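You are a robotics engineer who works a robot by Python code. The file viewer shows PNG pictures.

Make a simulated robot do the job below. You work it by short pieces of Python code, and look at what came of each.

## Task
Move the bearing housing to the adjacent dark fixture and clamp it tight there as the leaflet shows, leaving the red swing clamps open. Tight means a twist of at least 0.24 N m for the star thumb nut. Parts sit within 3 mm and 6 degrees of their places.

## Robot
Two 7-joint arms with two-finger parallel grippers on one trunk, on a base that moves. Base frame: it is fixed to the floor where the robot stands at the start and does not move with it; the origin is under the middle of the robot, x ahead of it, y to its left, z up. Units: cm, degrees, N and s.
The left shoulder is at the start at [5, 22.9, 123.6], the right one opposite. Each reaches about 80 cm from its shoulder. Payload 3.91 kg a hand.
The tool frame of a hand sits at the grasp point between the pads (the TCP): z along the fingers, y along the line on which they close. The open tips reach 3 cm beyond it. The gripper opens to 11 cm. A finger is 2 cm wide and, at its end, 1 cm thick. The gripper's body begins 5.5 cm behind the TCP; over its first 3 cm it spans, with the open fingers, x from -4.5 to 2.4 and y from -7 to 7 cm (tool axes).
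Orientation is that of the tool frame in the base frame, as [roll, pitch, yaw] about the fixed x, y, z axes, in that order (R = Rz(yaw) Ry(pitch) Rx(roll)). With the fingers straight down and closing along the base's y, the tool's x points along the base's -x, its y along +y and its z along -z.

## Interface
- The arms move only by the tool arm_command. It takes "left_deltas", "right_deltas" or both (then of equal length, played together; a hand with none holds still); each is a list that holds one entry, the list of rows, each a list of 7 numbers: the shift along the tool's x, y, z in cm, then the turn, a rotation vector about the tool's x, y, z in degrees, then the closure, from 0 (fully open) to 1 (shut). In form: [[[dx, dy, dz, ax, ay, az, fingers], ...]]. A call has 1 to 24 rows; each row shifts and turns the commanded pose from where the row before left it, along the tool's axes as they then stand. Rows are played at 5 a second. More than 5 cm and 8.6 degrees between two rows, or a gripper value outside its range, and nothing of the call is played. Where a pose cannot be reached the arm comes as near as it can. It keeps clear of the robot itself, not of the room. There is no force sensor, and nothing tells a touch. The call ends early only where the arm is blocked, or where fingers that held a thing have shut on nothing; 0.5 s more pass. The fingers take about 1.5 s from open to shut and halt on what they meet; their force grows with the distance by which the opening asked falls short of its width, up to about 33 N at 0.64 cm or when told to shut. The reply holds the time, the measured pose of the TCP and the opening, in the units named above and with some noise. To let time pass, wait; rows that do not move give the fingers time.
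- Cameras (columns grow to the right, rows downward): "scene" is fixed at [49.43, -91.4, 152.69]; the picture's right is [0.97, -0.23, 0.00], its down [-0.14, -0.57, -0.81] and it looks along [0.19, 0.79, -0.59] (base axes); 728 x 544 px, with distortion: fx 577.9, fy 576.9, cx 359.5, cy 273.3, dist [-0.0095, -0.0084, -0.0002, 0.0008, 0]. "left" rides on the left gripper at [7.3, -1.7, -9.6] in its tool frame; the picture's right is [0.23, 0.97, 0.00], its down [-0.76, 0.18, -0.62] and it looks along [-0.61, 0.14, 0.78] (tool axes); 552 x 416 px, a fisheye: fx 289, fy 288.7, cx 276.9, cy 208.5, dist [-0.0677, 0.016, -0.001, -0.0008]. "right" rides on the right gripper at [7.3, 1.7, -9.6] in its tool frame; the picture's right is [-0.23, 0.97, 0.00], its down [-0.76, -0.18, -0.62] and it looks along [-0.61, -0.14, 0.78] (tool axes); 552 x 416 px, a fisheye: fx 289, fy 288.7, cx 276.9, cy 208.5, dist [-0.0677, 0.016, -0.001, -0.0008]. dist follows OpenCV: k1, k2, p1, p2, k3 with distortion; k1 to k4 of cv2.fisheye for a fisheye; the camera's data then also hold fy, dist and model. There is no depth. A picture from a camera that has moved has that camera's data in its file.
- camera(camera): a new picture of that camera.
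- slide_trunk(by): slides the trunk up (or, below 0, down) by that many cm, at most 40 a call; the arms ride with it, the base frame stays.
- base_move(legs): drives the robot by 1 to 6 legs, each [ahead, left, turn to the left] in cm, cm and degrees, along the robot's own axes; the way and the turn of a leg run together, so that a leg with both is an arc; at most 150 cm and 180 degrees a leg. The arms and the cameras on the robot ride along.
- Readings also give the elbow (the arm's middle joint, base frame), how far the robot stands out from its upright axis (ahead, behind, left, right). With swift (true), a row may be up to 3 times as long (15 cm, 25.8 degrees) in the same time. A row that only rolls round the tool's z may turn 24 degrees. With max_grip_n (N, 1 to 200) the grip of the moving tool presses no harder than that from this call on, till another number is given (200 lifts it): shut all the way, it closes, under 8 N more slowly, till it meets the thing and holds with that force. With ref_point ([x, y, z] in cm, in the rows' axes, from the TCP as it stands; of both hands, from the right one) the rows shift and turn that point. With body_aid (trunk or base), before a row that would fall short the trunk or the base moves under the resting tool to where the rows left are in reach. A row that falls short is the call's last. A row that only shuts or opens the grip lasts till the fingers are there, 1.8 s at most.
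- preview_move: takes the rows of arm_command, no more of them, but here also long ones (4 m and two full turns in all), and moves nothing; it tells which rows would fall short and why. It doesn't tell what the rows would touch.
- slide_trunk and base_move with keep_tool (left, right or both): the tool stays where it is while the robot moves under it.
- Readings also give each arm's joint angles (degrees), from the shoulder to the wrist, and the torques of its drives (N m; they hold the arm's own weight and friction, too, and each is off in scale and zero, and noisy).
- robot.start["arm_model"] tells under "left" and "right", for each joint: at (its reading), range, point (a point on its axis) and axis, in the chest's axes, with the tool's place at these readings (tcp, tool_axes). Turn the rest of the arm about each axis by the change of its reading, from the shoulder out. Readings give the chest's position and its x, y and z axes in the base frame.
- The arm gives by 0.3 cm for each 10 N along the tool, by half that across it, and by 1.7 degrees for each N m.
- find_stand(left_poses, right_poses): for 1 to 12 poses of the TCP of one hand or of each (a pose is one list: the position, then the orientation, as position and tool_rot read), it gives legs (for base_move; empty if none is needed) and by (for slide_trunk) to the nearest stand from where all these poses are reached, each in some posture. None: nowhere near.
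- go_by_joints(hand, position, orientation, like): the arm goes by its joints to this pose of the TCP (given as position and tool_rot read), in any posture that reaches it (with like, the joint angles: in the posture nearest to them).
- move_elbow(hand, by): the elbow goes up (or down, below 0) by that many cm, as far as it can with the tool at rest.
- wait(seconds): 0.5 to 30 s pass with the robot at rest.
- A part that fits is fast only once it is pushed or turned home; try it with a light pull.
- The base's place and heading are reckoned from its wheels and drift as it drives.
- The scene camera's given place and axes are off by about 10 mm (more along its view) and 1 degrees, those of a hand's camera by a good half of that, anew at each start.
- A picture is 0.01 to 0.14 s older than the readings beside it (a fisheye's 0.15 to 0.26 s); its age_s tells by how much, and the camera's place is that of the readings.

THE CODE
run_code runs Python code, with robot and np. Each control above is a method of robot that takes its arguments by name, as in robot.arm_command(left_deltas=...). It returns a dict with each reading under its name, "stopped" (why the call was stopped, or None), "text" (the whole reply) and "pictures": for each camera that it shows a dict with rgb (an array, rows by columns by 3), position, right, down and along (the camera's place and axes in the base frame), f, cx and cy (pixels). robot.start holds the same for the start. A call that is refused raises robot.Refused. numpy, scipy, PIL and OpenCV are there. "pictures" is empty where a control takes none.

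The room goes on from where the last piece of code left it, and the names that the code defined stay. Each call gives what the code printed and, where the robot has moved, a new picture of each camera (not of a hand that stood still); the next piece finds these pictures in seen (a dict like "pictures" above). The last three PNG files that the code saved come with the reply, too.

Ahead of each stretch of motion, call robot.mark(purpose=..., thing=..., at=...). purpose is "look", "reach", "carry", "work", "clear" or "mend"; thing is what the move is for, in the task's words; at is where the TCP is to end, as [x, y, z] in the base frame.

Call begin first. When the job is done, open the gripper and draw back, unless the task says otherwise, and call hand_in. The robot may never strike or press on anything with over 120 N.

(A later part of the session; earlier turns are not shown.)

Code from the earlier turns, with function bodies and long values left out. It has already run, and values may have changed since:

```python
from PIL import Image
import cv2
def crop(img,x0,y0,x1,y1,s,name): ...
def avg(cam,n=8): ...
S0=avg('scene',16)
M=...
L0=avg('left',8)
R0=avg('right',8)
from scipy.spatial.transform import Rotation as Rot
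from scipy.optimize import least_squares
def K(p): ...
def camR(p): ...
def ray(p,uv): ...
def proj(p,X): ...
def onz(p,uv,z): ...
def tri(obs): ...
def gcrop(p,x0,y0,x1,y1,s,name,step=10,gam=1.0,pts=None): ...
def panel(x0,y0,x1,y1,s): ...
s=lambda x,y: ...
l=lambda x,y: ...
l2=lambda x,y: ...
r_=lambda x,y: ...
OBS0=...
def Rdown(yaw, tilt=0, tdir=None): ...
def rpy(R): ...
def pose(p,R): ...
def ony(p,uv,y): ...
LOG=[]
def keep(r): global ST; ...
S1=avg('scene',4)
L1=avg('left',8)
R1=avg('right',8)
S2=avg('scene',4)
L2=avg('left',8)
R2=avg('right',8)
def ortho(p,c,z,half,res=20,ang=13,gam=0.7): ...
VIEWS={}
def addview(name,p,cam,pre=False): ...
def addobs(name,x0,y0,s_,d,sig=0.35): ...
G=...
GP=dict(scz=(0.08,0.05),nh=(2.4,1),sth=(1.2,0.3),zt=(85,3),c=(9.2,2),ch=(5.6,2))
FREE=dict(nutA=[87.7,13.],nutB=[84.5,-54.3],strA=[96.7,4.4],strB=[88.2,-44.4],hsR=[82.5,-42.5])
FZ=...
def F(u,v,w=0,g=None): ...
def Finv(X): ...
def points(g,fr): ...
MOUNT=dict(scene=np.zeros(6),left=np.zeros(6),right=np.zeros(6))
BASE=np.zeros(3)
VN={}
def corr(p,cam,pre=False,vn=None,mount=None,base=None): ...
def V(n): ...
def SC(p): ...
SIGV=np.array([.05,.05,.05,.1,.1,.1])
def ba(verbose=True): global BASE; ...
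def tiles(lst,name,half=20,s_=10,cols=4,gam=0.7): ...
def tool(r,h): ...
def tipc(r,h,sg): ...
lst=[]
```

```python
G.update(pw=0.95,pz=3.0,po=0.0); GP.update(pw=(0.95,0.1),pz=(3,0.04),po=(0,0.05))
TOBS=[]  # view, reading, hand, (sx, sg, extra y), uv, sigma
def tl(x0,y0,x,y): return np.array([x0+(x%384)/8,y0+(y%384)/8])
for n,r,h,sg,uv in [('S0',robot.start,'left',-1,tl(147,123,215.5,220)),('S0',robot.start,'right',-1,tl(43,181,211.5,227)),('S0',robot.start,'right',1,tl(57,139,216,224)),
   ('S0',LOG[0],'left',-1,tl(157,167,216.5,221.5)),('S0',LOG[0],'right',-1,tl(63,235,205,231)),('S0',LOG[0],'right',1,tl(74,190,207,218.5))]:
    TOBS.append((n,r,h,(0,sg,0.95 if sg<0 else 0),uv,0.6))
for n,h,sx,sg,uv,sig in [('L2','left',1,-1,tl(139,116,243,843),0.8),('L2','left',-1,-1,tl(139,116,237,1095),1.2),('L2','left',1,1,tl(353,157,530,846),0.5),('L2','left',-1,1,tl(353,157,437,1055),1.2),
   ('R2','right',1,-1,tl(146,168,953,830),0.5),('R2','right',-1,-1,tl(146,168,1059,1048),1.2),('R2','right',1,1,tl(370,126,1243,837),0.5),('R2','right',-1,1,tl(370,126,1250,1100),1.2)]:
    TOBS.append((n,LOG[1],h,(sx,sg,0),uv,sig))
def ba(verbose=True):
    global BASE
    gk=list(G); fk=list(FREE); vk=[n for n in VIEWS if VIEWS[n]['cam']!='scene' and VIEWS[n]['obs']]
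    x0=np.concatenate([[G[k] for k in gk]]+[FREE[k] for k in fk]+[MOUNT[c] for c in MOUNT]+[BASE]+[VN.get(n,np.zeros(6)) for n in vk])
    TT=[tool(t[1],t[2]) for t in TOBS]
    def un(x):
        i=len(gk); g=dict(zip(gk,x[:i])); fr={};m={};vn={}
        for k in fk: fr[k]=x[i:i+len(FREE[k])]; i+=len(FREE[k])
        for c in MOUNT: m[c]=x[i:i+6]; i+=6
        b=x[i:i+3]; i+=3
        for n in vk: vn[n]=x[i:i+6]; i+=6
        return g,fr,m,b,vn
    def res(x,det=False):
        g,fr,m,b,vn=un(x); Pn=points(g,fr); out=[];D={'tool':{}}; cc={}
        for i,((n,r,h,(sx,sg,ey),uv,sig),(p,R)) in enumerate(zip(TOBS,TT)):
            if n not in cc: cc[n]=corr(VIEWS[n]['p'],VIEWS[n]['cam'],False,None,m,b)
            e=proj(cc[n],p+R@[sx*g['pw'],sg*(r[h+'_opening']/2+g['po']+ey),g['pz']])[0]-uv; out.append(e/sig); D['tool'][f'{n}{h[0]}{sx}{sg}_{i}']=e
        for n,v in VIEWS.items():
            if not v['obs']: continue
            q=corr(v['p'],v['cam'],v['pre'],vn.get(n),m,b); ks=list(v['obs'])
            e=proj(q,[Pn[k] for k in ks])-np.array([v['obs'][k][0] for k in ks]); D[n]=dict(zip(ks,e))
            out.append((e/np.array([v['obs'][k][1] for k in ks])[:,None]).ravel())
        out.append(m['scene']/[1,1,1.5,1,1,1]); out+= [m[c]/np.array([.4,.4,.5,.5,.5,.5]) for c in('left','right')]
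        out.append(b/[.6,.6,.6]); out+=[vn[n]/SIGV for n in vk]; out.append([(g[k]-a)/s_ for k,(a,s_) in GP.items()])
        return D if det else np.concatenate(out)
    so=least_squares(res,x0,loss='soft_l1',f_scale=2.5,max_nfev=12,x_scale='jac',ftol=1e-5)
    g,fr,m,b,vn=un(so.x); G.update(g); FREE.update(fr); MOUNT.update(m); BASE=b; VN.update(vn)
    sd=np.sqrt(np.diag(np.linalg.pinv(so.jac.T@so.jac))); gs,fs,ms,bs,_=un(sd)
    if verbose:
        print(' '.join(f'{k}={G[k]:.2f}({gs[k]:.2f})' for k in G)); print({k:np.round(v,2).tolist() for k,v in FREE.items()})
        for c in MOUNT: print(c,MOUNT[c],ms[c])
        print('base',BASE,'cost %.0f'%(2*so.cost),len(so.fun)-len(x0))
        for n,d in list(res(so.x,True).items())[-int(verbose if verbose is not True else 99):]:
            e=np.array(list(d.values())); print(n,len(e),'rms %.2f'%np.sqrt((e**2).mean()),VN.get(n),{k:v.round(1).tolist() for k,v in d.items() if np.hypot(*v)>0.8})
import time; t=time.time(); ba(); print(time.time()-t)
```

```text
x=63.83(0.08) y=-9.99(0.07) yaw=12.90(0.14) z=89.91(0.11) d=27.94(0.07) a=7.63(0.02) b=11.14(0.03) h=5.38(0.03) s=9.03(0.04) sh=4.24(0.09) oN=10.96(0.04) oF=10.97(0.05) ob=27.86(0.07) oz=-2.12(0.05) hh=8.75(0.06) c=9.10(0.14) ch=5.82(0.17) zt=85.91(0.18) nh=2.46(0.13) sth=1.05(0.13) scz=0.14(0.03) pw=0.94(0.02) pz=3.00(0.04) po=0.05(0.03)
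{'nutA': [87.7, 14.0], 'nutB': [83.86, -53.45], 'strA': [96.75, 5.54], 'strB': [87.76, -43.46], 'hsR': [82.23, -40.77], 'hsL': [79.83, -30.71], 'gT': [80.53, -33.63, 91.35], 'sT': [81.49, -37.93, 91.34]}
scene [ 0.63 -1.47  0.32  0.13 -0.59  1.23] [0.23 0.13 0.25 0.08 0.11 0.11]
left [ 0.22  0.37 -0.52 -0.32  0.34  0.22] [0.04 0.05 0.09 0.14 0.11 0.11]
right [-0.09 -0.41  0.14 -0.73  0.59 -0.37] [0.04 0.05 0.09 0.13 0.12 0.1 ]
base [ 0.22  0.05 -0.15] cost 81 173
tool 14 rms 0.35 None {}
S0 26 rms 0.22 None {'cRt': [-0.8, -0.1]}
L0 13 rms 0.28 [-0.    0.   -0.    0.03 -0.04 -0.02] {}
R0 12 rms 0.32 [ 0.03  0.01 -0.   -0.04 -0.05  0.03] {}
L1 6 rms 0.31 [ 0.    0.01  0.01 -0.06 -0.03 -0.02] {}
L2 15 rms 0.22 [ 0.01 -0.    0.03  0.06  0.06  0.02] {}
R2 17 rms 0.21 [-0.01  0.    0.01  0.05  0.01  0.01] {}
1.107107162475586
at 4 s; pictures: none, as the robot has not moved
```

```python
from scipy.spatial.transform import Slerp
CMD={h:list(tool(ST,h))+[11.0] for h in('left','right')}
def clo(o): return float(np.clip(1-o/11.0,0,1))
def yawof(R): return float(np.degrees(np.arctan2(-R[0,1],R[1,1])))
def seg(a,b,vmax=4.5,wmax=8.3,n=None,ease=True):
    (p0,R0_,o0),(p1,R1_,o1)=a,b; p0=np.array(p0,float);p1=np.array(p1,float)
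    rv=Rot.from_matrix(R0_.T@R1_).as_rotvec(); ang=np.degrees(np.linalg.norm(rv)); need=max(np.linalg.norm(p1-p0)/vmax,ang/wmax,1e-6)
    if n is None: n=int(np.ceil(need+(1 if ease and need>1.5 else 0)))
    w=np.ones(n)
    if ease and n>2 and n-1>=need: w[0]=w[-1]=0.5
    ts=np.cumsum(w)/w.sum()
    return [(p0+(p1-p0)*t,R0_@Rot.from_rotvec(rv*t).as_matrix(),o1) for t in ts]
def torows(h,ps,start=None):
    p,R,o=start or CMD[h]; rows=[]
    for p1,R1_,o1 in ps:
        rows.append([float(x) for x in list(R.T@(p1-p))+list(np.degrees(Rot.from_matrix(R.T@R1_).as_rotvec()))]+[clo(o1)]); p,R=p1,R1_
    return rows
def show(h,r=None):
    r=r or ST; p,R=tool(r,h); e=np.degrees(Rot.from_matrix(R@CMD[h][1].T).as_rotvec())
    print(h,'t',r['clock'],'p',p,'yaw %.1f'%yawof(R),'err',p-CMD[h][0],e,'open',r[h+'_opening'],'stop',r['stopped']); print('   q',r[h+'_joint angles'],'tau',r[h+'_joint torques'])
def play(h,ps,quiet=False,**kw):
    for i in range(0,len(ps),24):
        part=ps[i:i+24]
        r=keep(robot.arm_command(**{h+'_deltas':[torows(h,part)]},**kw)); CMD[h]=[np.array(part[-1][0],float),part[-1][1],part[-1][2]]
        if r['stopped']: print(r['text']); break
    if not quiet: show(h)
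    return r
def go(h,p=None,R=None,o=None,vmax=4.5,wmax=8.3,n=None,**kw):
    c=CMD[h]; b=(c[0] if p is None else np.array(p,float),c[1] if R is None else R,c[2] if o is None else o)
    return play(h,seg(c,b,vmax,wmax,n),**kw)
def prev(h,ps): print(robot.preview_move(**{h+'_deltas':[torows(h,ps)]})['text'])
def mark(purpose,thing,at): robot.mark(purpose=purpose,thing=thing,at=[round(float(x),2) for x in at])
Y=G['yaw']
cR=F(0,G['d']-G['c'],G['ch'])
tgt=(cR+[0,0,7.0],Rdown(Y+90),3.6)
ps=seg(CMD['left'],tgt); print(len(ps)); prev('left',ps+[(cR+[0,0,1.4],Rdown(Y+90),3.6),(cR+[0,0,1.4],Rdown(Y),3.6)])
mark('reach','red swing clamp',cR+[0,0,1.4])
r=play('left',ps); print(r['text'],r['pictures'].keys())
L3=avg('left',6); addview('L3',L3,'left')
gcrop(L3,0,0,552,300,2.8,'a.png',gam=0.7,pts=proj(V('L3'),list(points(G,FREE).values())))
```

```text
14
every row is in reach
left t 7.6 p [ 59.61   8.46 103.01] yaw 103.2 err [-0.01  0.09  0.28] [-0.   0.   0.3] open 3.56 stop None
   q [110.4, 85.3, -96.6, 133.9, -79.1, 98.8, -27.3] tau [5.49, -2.79, 4.95, -1.26, -0.04, -0.02, -0.01]
clock: 7.6
left_position: [59.61, 8.46, 103.01]
left_tool_rot: [180.0, 0.0, -76.8]
left_opening: 3.56
left_joint angles: [110.4, 85.3, -96.6, 133.9, -79.1, 98.8, -27.3]
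left_joint torques: [5.49, -2.79, 4.95, -1.26, -0.04, -0.02, -0.01]
left_elbow: [39.03, 29.73, 116.88]
right_position: [59.95, -41.96, 115.7]
right_tool_rot: [179.8, 0.0, 179.7]
right_opening: 10.98
right_joint angles: [104.2, 48.1, -64.0, 124.0, 120.5, -113.3, 84.7]
right_joint torques: [8.87, -0.7, 2.82, -2.25, -0.09, -0.02, 0.05]
right_elbow: [55.58, -69.1, 121.85]
left joints allow a turn about the tool's z of: [140.0, -200.0]
trunk travel left (down, up): [-37.6, 12.7]
robot x, y, heading: [29.51, -23.95, -0.1]
stands out: [36.1, 29.5, 59.9, 51.6]
chest position: [29.42, -23.82, 115.55]
chest axes: [[1.0, -0.0042, 0.0], [0.0042, 1.0, 0.0], [0.0, 0.0, 1.0]] dict_keys([])
at 8 s; pictures: scene, left, a.png
```

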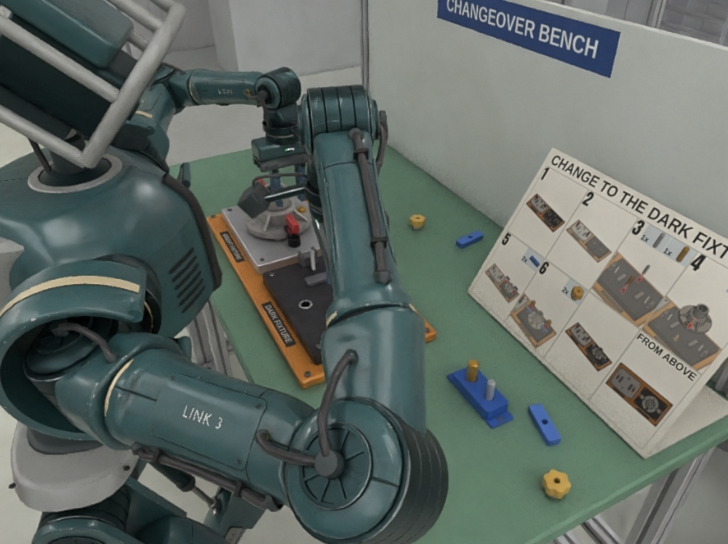

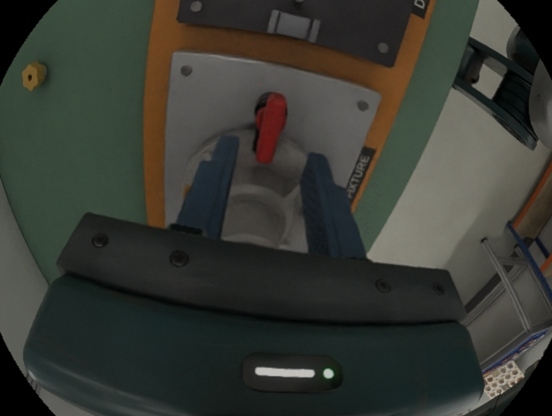

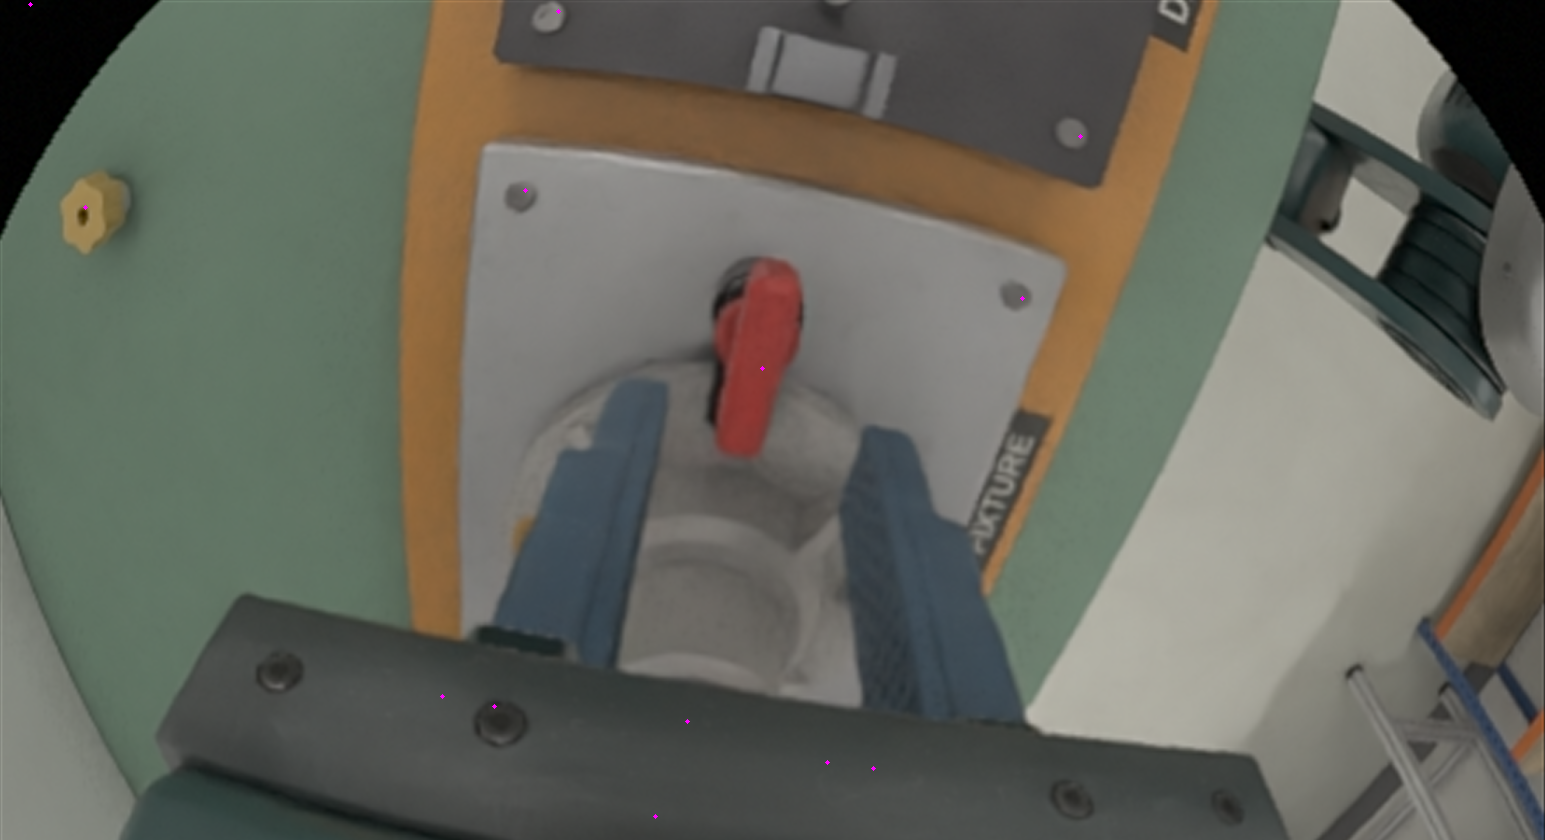

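```python
addobs('L3',0,0,2.8,dict(dFL=(548,17),dNL=(1072,132),bFR=(520,195),bNR=(1015.5,294.5),nutA=(82.5,215)))
ba()
q=V('L3')
for z in(5.5,5.8,6.1):
    print(z,[Finv(onz(q,np.array(uv)/2.8,G['z']+z)) for uv in[(779,279),(738,457),(738,355),(783,362)]])
gcrop(L3,190,60,350,200,8,'a.png',gam=0.7)
```

```text
x=63.90(0.05) y=-9.92(0.04) yaw=12.89(0.11) z=89.83(0.10) d=28.00(0.06) a=7.65(0.02) b=11.17(0.02) h=5.39(0.03) s=9.05(0.04) sh=4.24(0.09) oN=10.99(0.04) oF=11.00(0.05) ob=27.92(0.06) oz=-2.12(0.05) hh=8.76(0.06) c=9.12(0.14) ch=5.83(0.17) zt=85.85(0.17) nh=2.47(0.13) sth=1.06(0.13) scz=0.14(0.03) pw=0.94(0.02) pz=3.00(0.04) po=0.06(0.03)
{'nutA': [87.8, 14.06], 'nutB': [83.93, -53.49], 'strA': [96.86, 5.57], 'strB': [87.84, -43.49], 'hsR': [82.31, -40.79], 'hsL': [79.91, -30.7], 'gT': [80.61, -33.63, 91.29], 'sT': [81.57, -37.95, 91.28]}
scene [ 0.55 -1.39  0.13  0.13 -0.5   1.33] [0.21 0.12 0.22 0.07 0.1  0.1 ]
left [ 0.25  0.35 -0.52 -0.4   0.24  0.37] [0.04 0.05 0.08 0.13 0.1  0.1 ]
right [-0.08 -0.4   0.13 -0.73  0.55 -0.32] [0.04 0.05 0.08 0.13 0.11 0.09]
base [ 0.23  0.06 -0.03] cost 109 183
tool 14 rms 0.42 None {'S0l0-1_3': [-0.2, -0.8], 'S0r0-1_4': [0.9, -0.3]}
S0 26 rms 0.22 None {'cRt': [-0.8, -0.1]}
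L0 13 rms 0.27 [-0.    0.01 -0.01  0.03 -0.02  0.02] {}
R0 12 rms 0.31 [ 0.02  0.01 -0.   -0.03 -0.03 -0.  ] {'sLt': [-0.1, -0.8]}
L1 6 rms 0.33 [ 0.    0.02 -0.   -0.07 -0.02  0.02] {}
L2 15 rms 0.24 [0.03 0.02 0.03 0.04 0.03 0.14] {}
R2 17 rms 0.22 [ 0.    0.01  0.01  0.04 -0.    0.02] {}
L3 5 rms 0.34 [-0.03 -0.02  0.02 -0.02  0.06 -0.42] {}
5.5 [array([-0.06, 16.65,  5.5 ]), array([-0.12, 21.51,  5.5 ]), array([ 0.45, 18.74,  5.5 ]), array([-0.63, 18.69,  5.5 ])]
5.8 [array([-0.03, 16.56,  5.8 ]), array([-0.09, 21.33,  5.8 ]), array([ 0.47, 18.61,  5.8 ]), array([-0.59, 18.57,  5.8 ])]
6.1 [array([-0.01, 16.47,  6.1 ]), array([-0.06, 21.16,  6.1 ]), array([ 0.48, 18.49,  6.1 ]), array([-0.56, 18.44,  6.1 ])]
at 8 s; pictures: a.png
```

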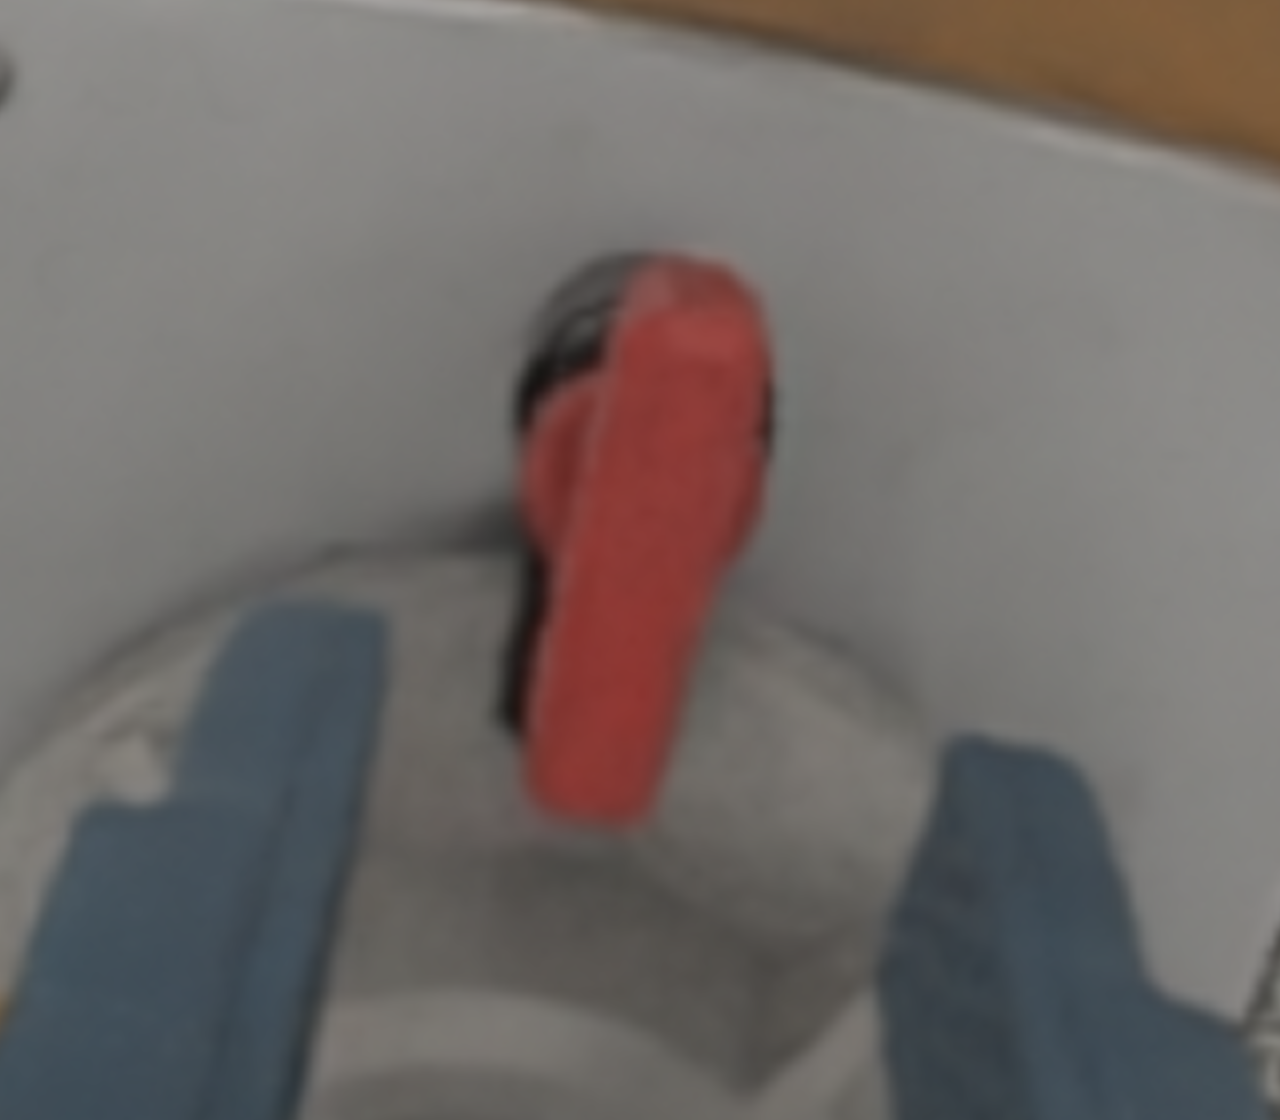

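```python
SIGV=np.array([.07,.07,.07,.15,.15,.35]); ba(1)
img=np.mean([S0['rgb']*4,S1['rgb'],S2['rgb']],0).astype(np.float32)/2
def panel(x0,y0,x1,y1,s):
    A=np.array([[s,0,-x0*s],[0,s,-y0*s],[0,0,1]])@M
    return cv2.warpPerspective(img,A,(int((x1-x0)*s),int((y1-y0)*s)),flags=cv2.INTER_LANCZOS4)
o=panel(1145,745,1305,860,5)
lum=o.mean(2); red=o[...,0]-o[...,1]
a=np.clip((o-60)*3.2,0,255); b=np.repeat(np.clip((lum-60)*3.5,0,255)[...,None],3,2); c=np.repeat(np.clip(red*9,0,255)[...,None],3,2)
o2=panel(390,750,550,865,5)
Image.fromarray(np.vstack([np.hstack([a,b]),np.hstack([c,np.clip((o2-60)*2,0,255)])]).astype(np.uint8)).save('a.png')
gcrop(L2,150,195,300,255,10,'b.png',gam=0.9)
```

```text
x=63.87(0.06) y=-9.93(0.06) yaw=12.88(0.15) z=89.85(0.11) d=27.99(0.06) a=7.64(0.02) b=11.16(0.03) h=5.38(0.03) s=9.05(0.04) sh=4.24(0.09) oN=10.98(0.04) oF=10.99(0.05) ob=27.91(0.06) oz=-2.12(0.05) hh=8.75(0.06) c=9.12(0.14) ch=5.83(0.17) zt=85.88(0.18) nh=2.49(0.13) sth=1.06(0.13) scz=0.14(0.03) pw=0.94(0.02) pz=3.00(0.04) po=0.06(0.03)
{'nutA': [87.76, 13.94], 'nutB': [83.89, -53.49], 'strA': [96.83, 5.56], 'strB': [87.82, -43.48], 'hsR': [82.28, -40.79], 'hsL': [79.88, -30.7], 'gT': [80.58, -33.63, 91.32], 'sT': [81.54, -37.94, 91.31]}
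scene [ 0.63 -1.45  0.18  0.11 -0.55  1.27] [0.25 0.13 0.24 0.08 0.12 0.12]
left [ 0.24  0.36 -0.52 -0.37  0.28  0.29] [0.04 0.05 0.08 0.15 0.14 0.14]
right [-0.06 -0.4   0.12 -0.71  0.5  -0.32] [0.05 0.05 0.09 0.16 0.15 0.13]
base [ 0.21  0.11 -0.12] cost 90 183
L3 5 rms 0.22 [-0.04 -0.03  0.03 -0.02  0.1  -0.69] {}
at 8 s; pictures: a.png, b.png
```

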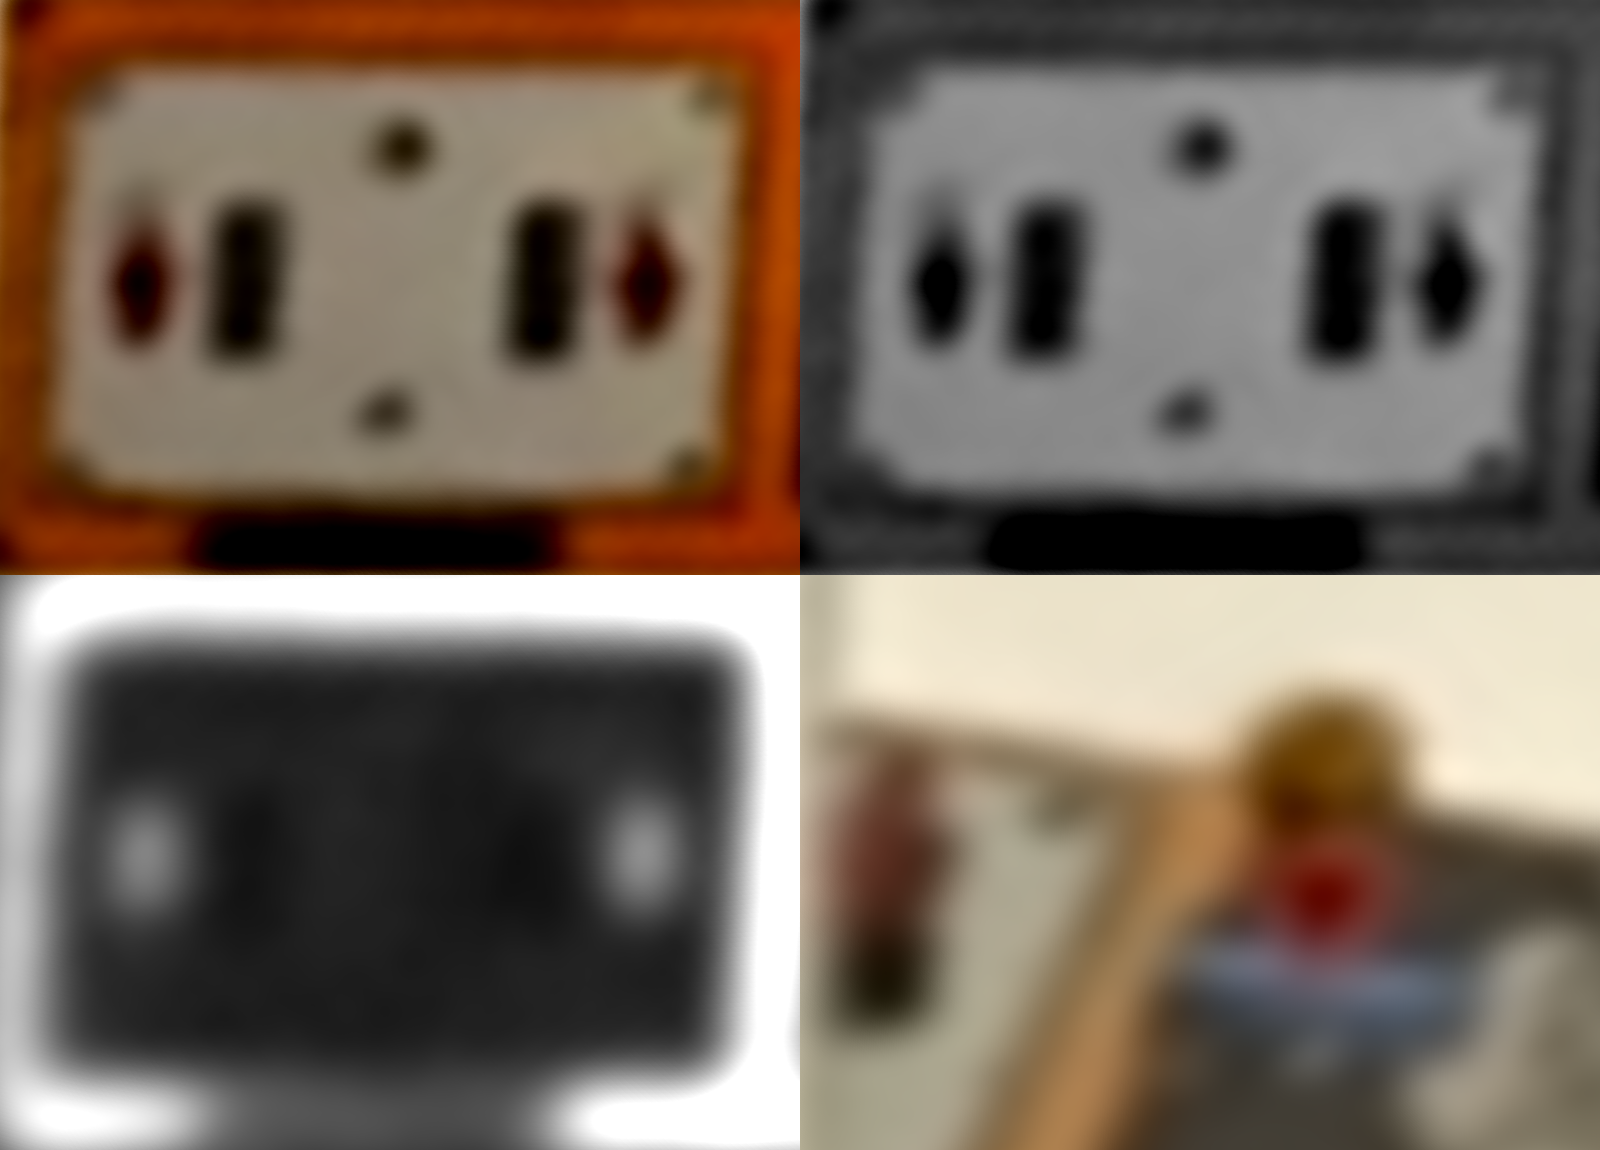

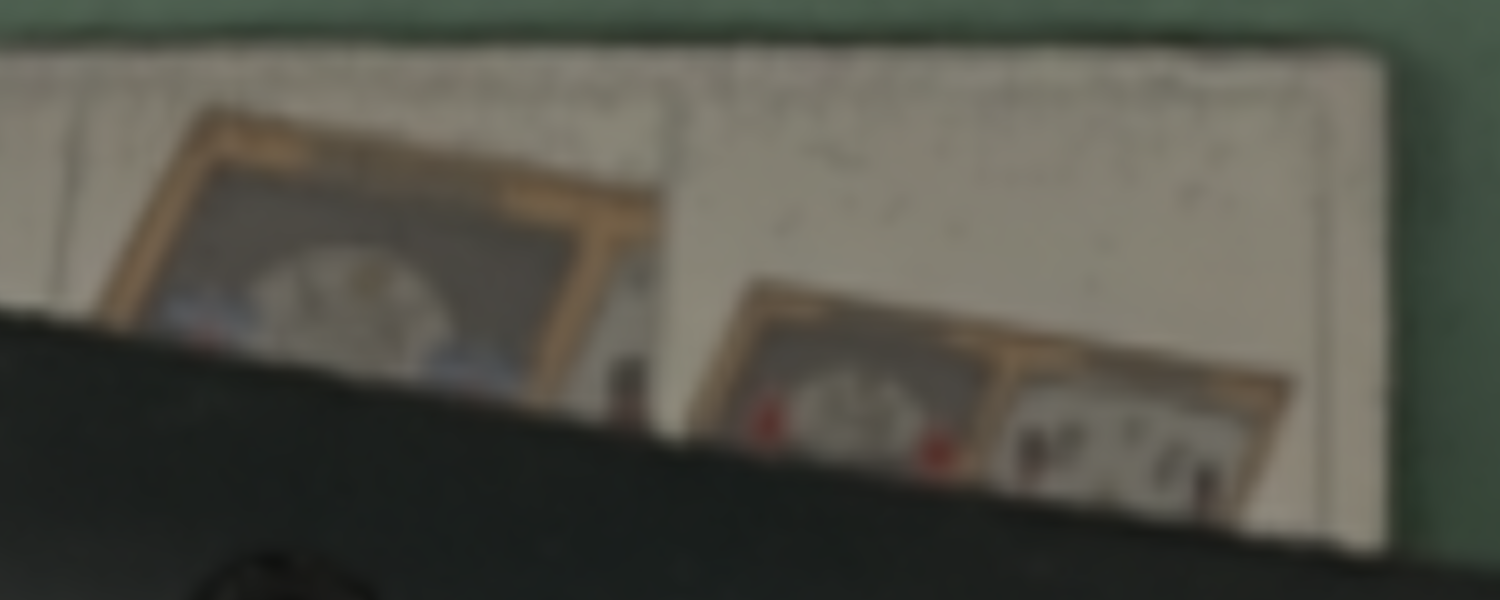

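```python
def snap(name,h,n=6):
    p=avg(h,n); addview(name,p,h); VIEWS[name]['r']=LOG[-1]; VIEWS[name]['cmd']=[np.array(CMD[h][0]),CMD[h][1].copy()]; return p
VIEWS['L3']['r']=LOG[-1]; VIEWS['L3']['cmd']=[CMD['left'][0].copy(),CMD['left'][1].copy()]
def vtool(n):
    v=VIEWS[n]; p,R=tool(v['r'],v['cam']); a=corr(v['p'],v['cam']); b=V(n); Q=camR(b)@camR(a).T
    return b['position']+Q@(p-a['position']),Q@R
def verr(n):
    p,R=vtool(n); c=VIEWS[n]['cmd']; e=p-c[0],np.degrees(Rot.from_matrix(R@c[1].T).as_rotvec()); print(n,'seen-cmd',*e,'fix',Finv(p),'yaw-Y %.2f'%(yawof(R)-G['yaw'])); return e
verr('L3')
Y=G['yaw']; cR=F(0,G['d']-9.08,G['ch'])
mark('reach','red swing clamp',cR+[0,0,1.5])
ps=seg(CMD['left'],(cR+[0,0,1.3],Rdown(Y+90.3),3.0),vmax=2.5)
ps.append((ps[-1][0],ps[-1][1],0.0))
play('left',ps,max_grip_n=22)
mark('work','red swing clamp',cR+[0,0,1.5])
go('left',R=Rdown(Y+82),n=2)
p=snap('L4','left'); gcrop(p,130,0,430,280,5,'a.png',gam=0.7,pts=proj(V('L4'),list(points(G,FREE).values())))
```

```text
L3 seen-cmd [-0.05  0.05  0.31] [-0.02  0.1  -0.39] fix [-0.1  18.86 13.18] yaw-Y 89.63
left t 10.1 p [59.61  8.6  97.01] yaw 103.0 err [-0.05  0.1   0.03] [-0.    0.   -0.18] open 1.2 stop None
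   q [102.2, 86.8, -101.5, 135.4, -89.0, 90.0, -28.3] tau [5.12, -0.93, 5.74, -1.84, -0.36, 0.23, 0.0]
left t 10.8 p [59.61  8.61 97.01] yaw 95.3 err [-0.05  0.11  0.03] [-0.    0.    0.42] open 1.2 stop None
   q [101.7, 86.8, -101.0, 135.4, -89.0, 90.0, -35.9] tau [5.28, -1.68, 5.95, -1.66, -0.51, 0.24, -0.25]
at 11 s; pictures: scene, left, a.png
```

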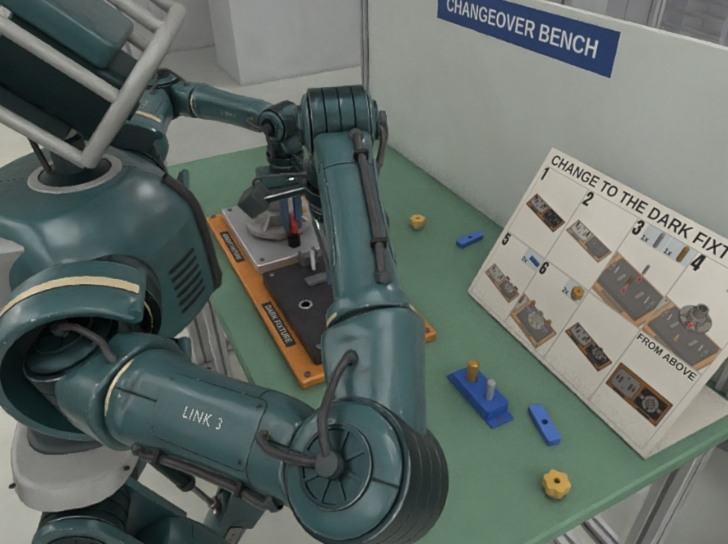

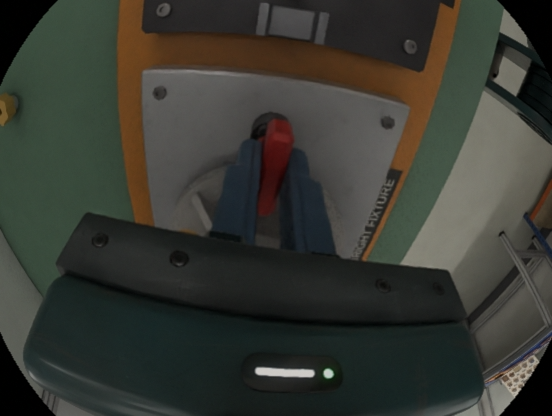

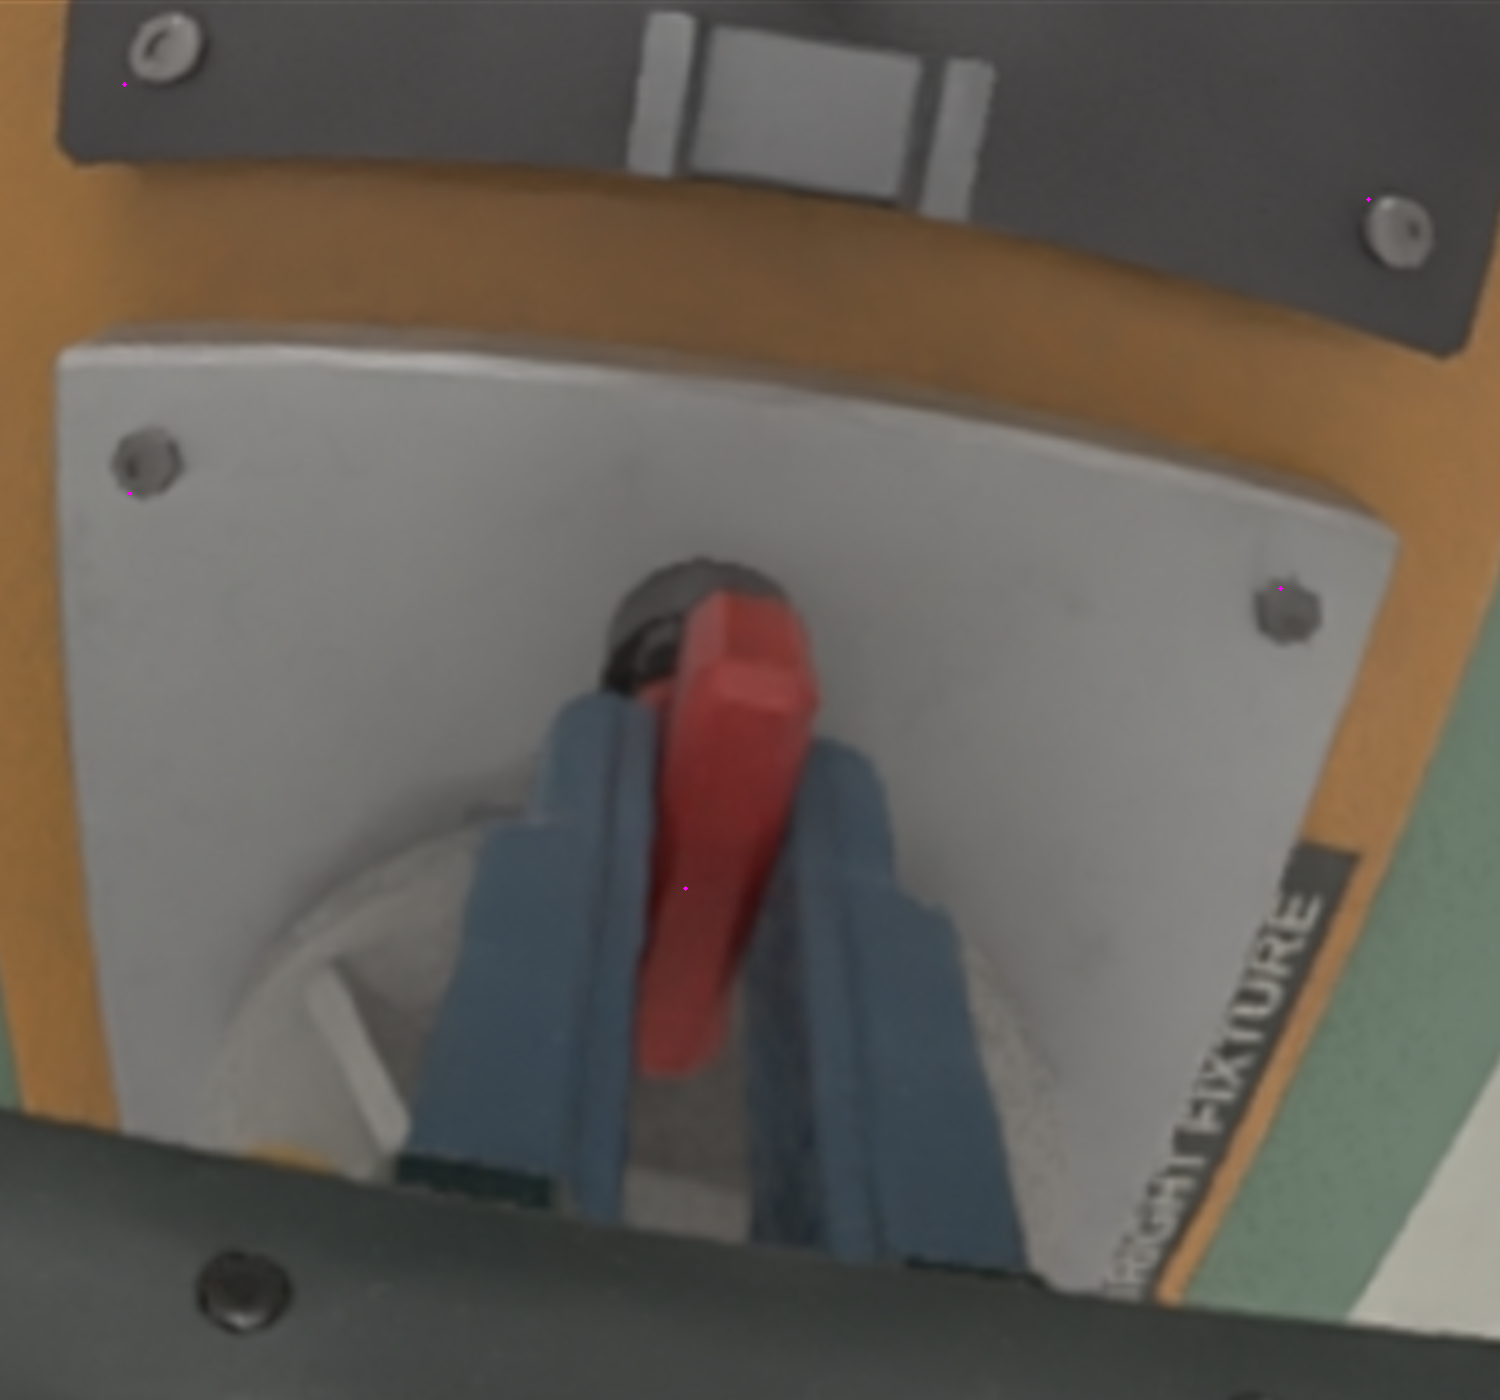

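```python
def snap(name,h,n=6,wait=True):
    if wait: keep(robot.wait(seconds=0.5))
    p=avg(h,n); addview(name,p,h); VN.pop(name,None); VIEWS[name]['r']=LOG[-1]; VIEWS[name]['cmd']=[np.array(CMD[h][0]),CMD[h][1].copy()]; return p
p=snap('L4','left'); show('left'); gcrop(p,130,0,430,280,5,'a.png',gam=0.7,pts=proj(V('L4'),list(points(G,FREE).values())))
```

```text
left t 11.3 p [59.61  8.61 97.01] yaw 95.3 err [-0.05  0.11  0.03] [-0.01  0.1   0.42] open 1.2 stop None
   q [101.7, 86.8, -100.9, 135.4, -89.0, 90.0, -36.0] tau [5.81, -1.73, 5.84, -1.83, -0.53, 0.27, -0.26]
at 11 s; pictures: scene, a.png
```

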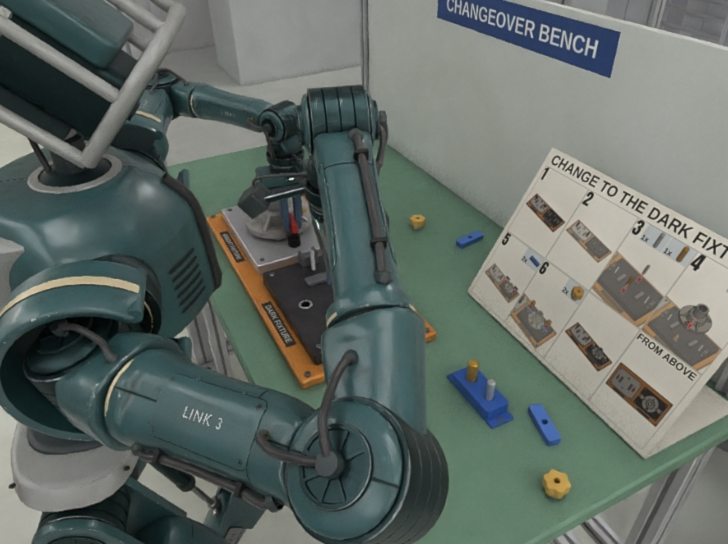

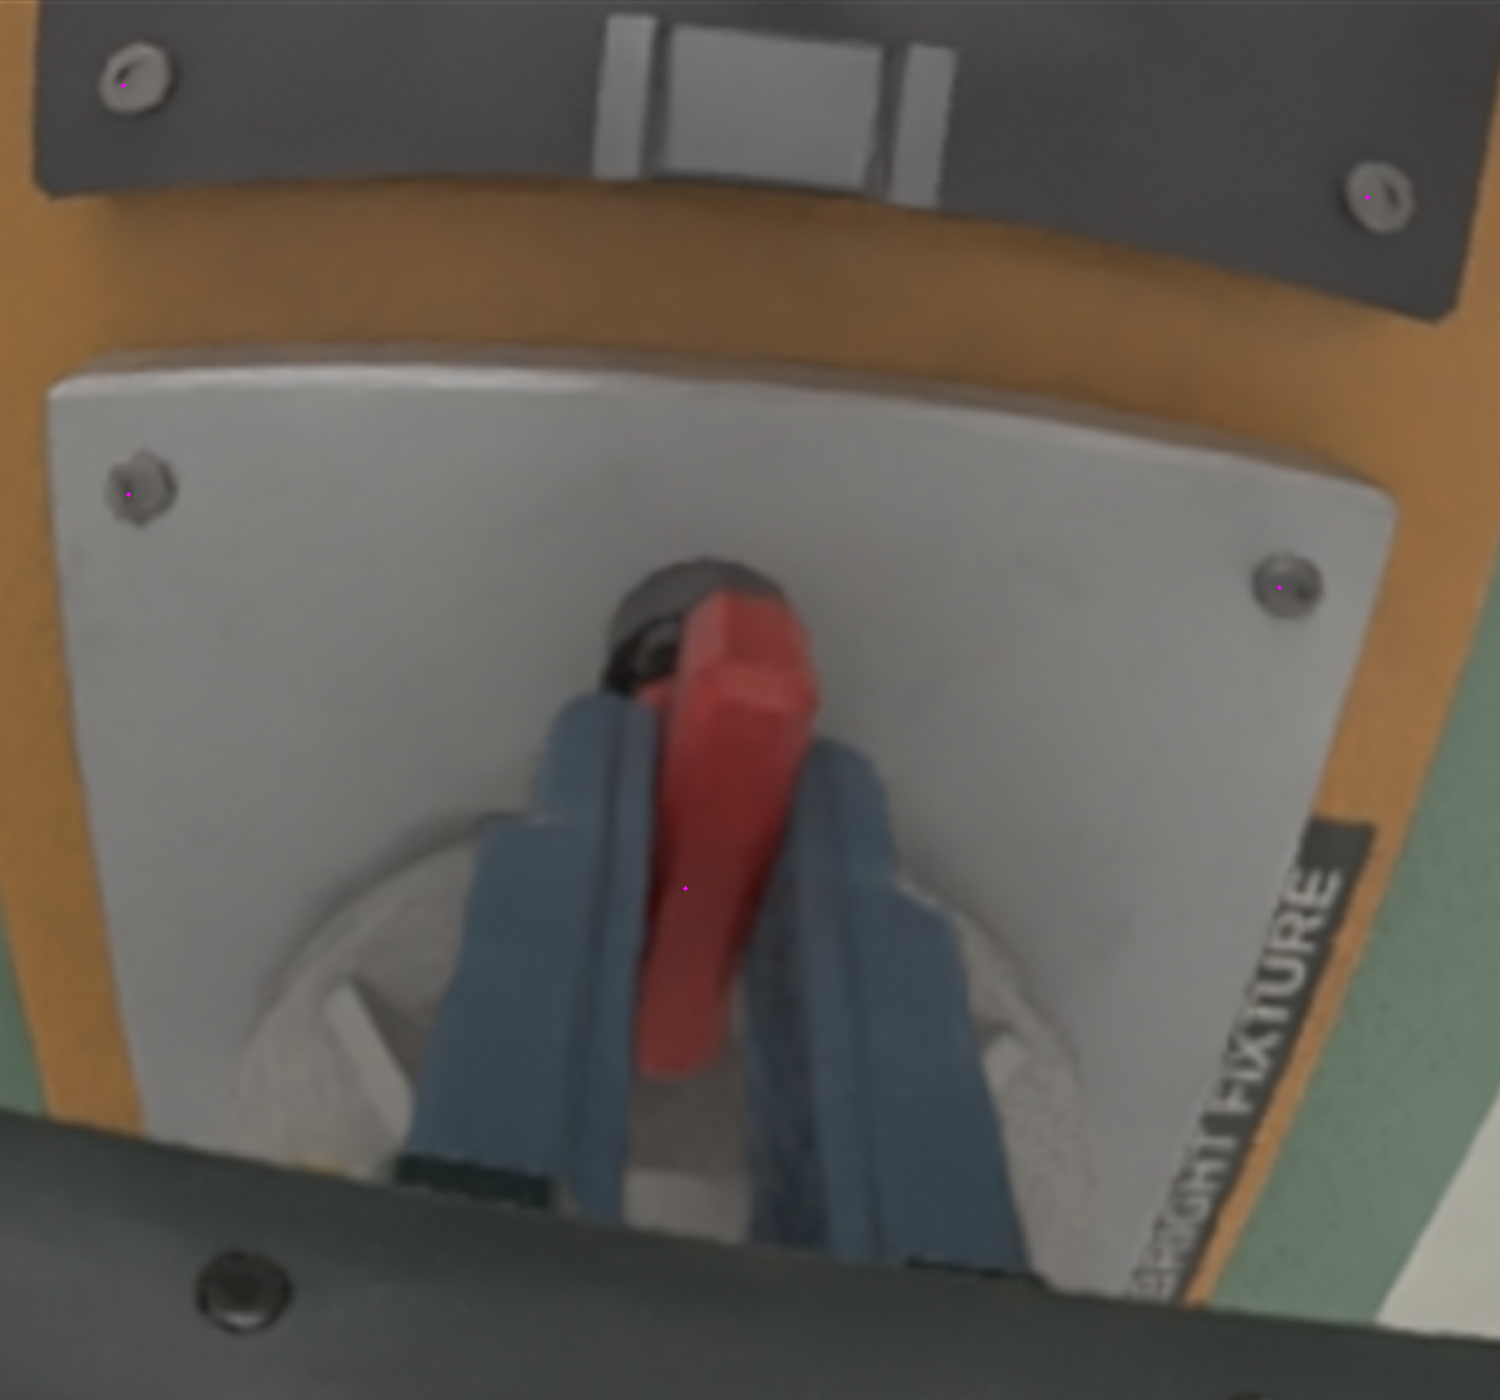

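```python
addobs('L4',130,0,5,dict(dFL=(137,79),dNL=(1380,197),bFR=(141,488),bNR=(1287,585)),0.4)
mark('work','red swing clamp',cR+[0,0,1.3])
go('left',R=Rdown(Y-0.8),wmax=14)
p=snap('L5','left'); show('left'); gcrop(p,0,0,552,280,2.8,'a.png',gam=0.7,pts=proj(V('L5'),list(points(G,FREE).values())))
```

```text
left t 13.1 p [59.7   8.41 97.03] yaw 12.7 err [ 0.04 -0.09  0.05] [0.   0.   0.62] open 1.2 stop None
   q [96.7, 86.7, -95.9, 135.3, -89.1, 90.3, -118.5] tau [4.8, -0.41, 5.8, -1.49, -0.5, 0.47, -0.59]
left t 13.6 p [59.7   8.41 97.03] yaw 12.7 err [ 0.04 -0.09  0.05] [0.   0.   0.62] open 1.2 stop None
   q [96.7, 86.7, -95.9, 135.3, -89.1, 90.3, -118.5] tau [5.76, -0.11, 5.74, -1.42, -0.52, 0.46, -0.51]
at 14 s; pictures: scene, left, a.png
```

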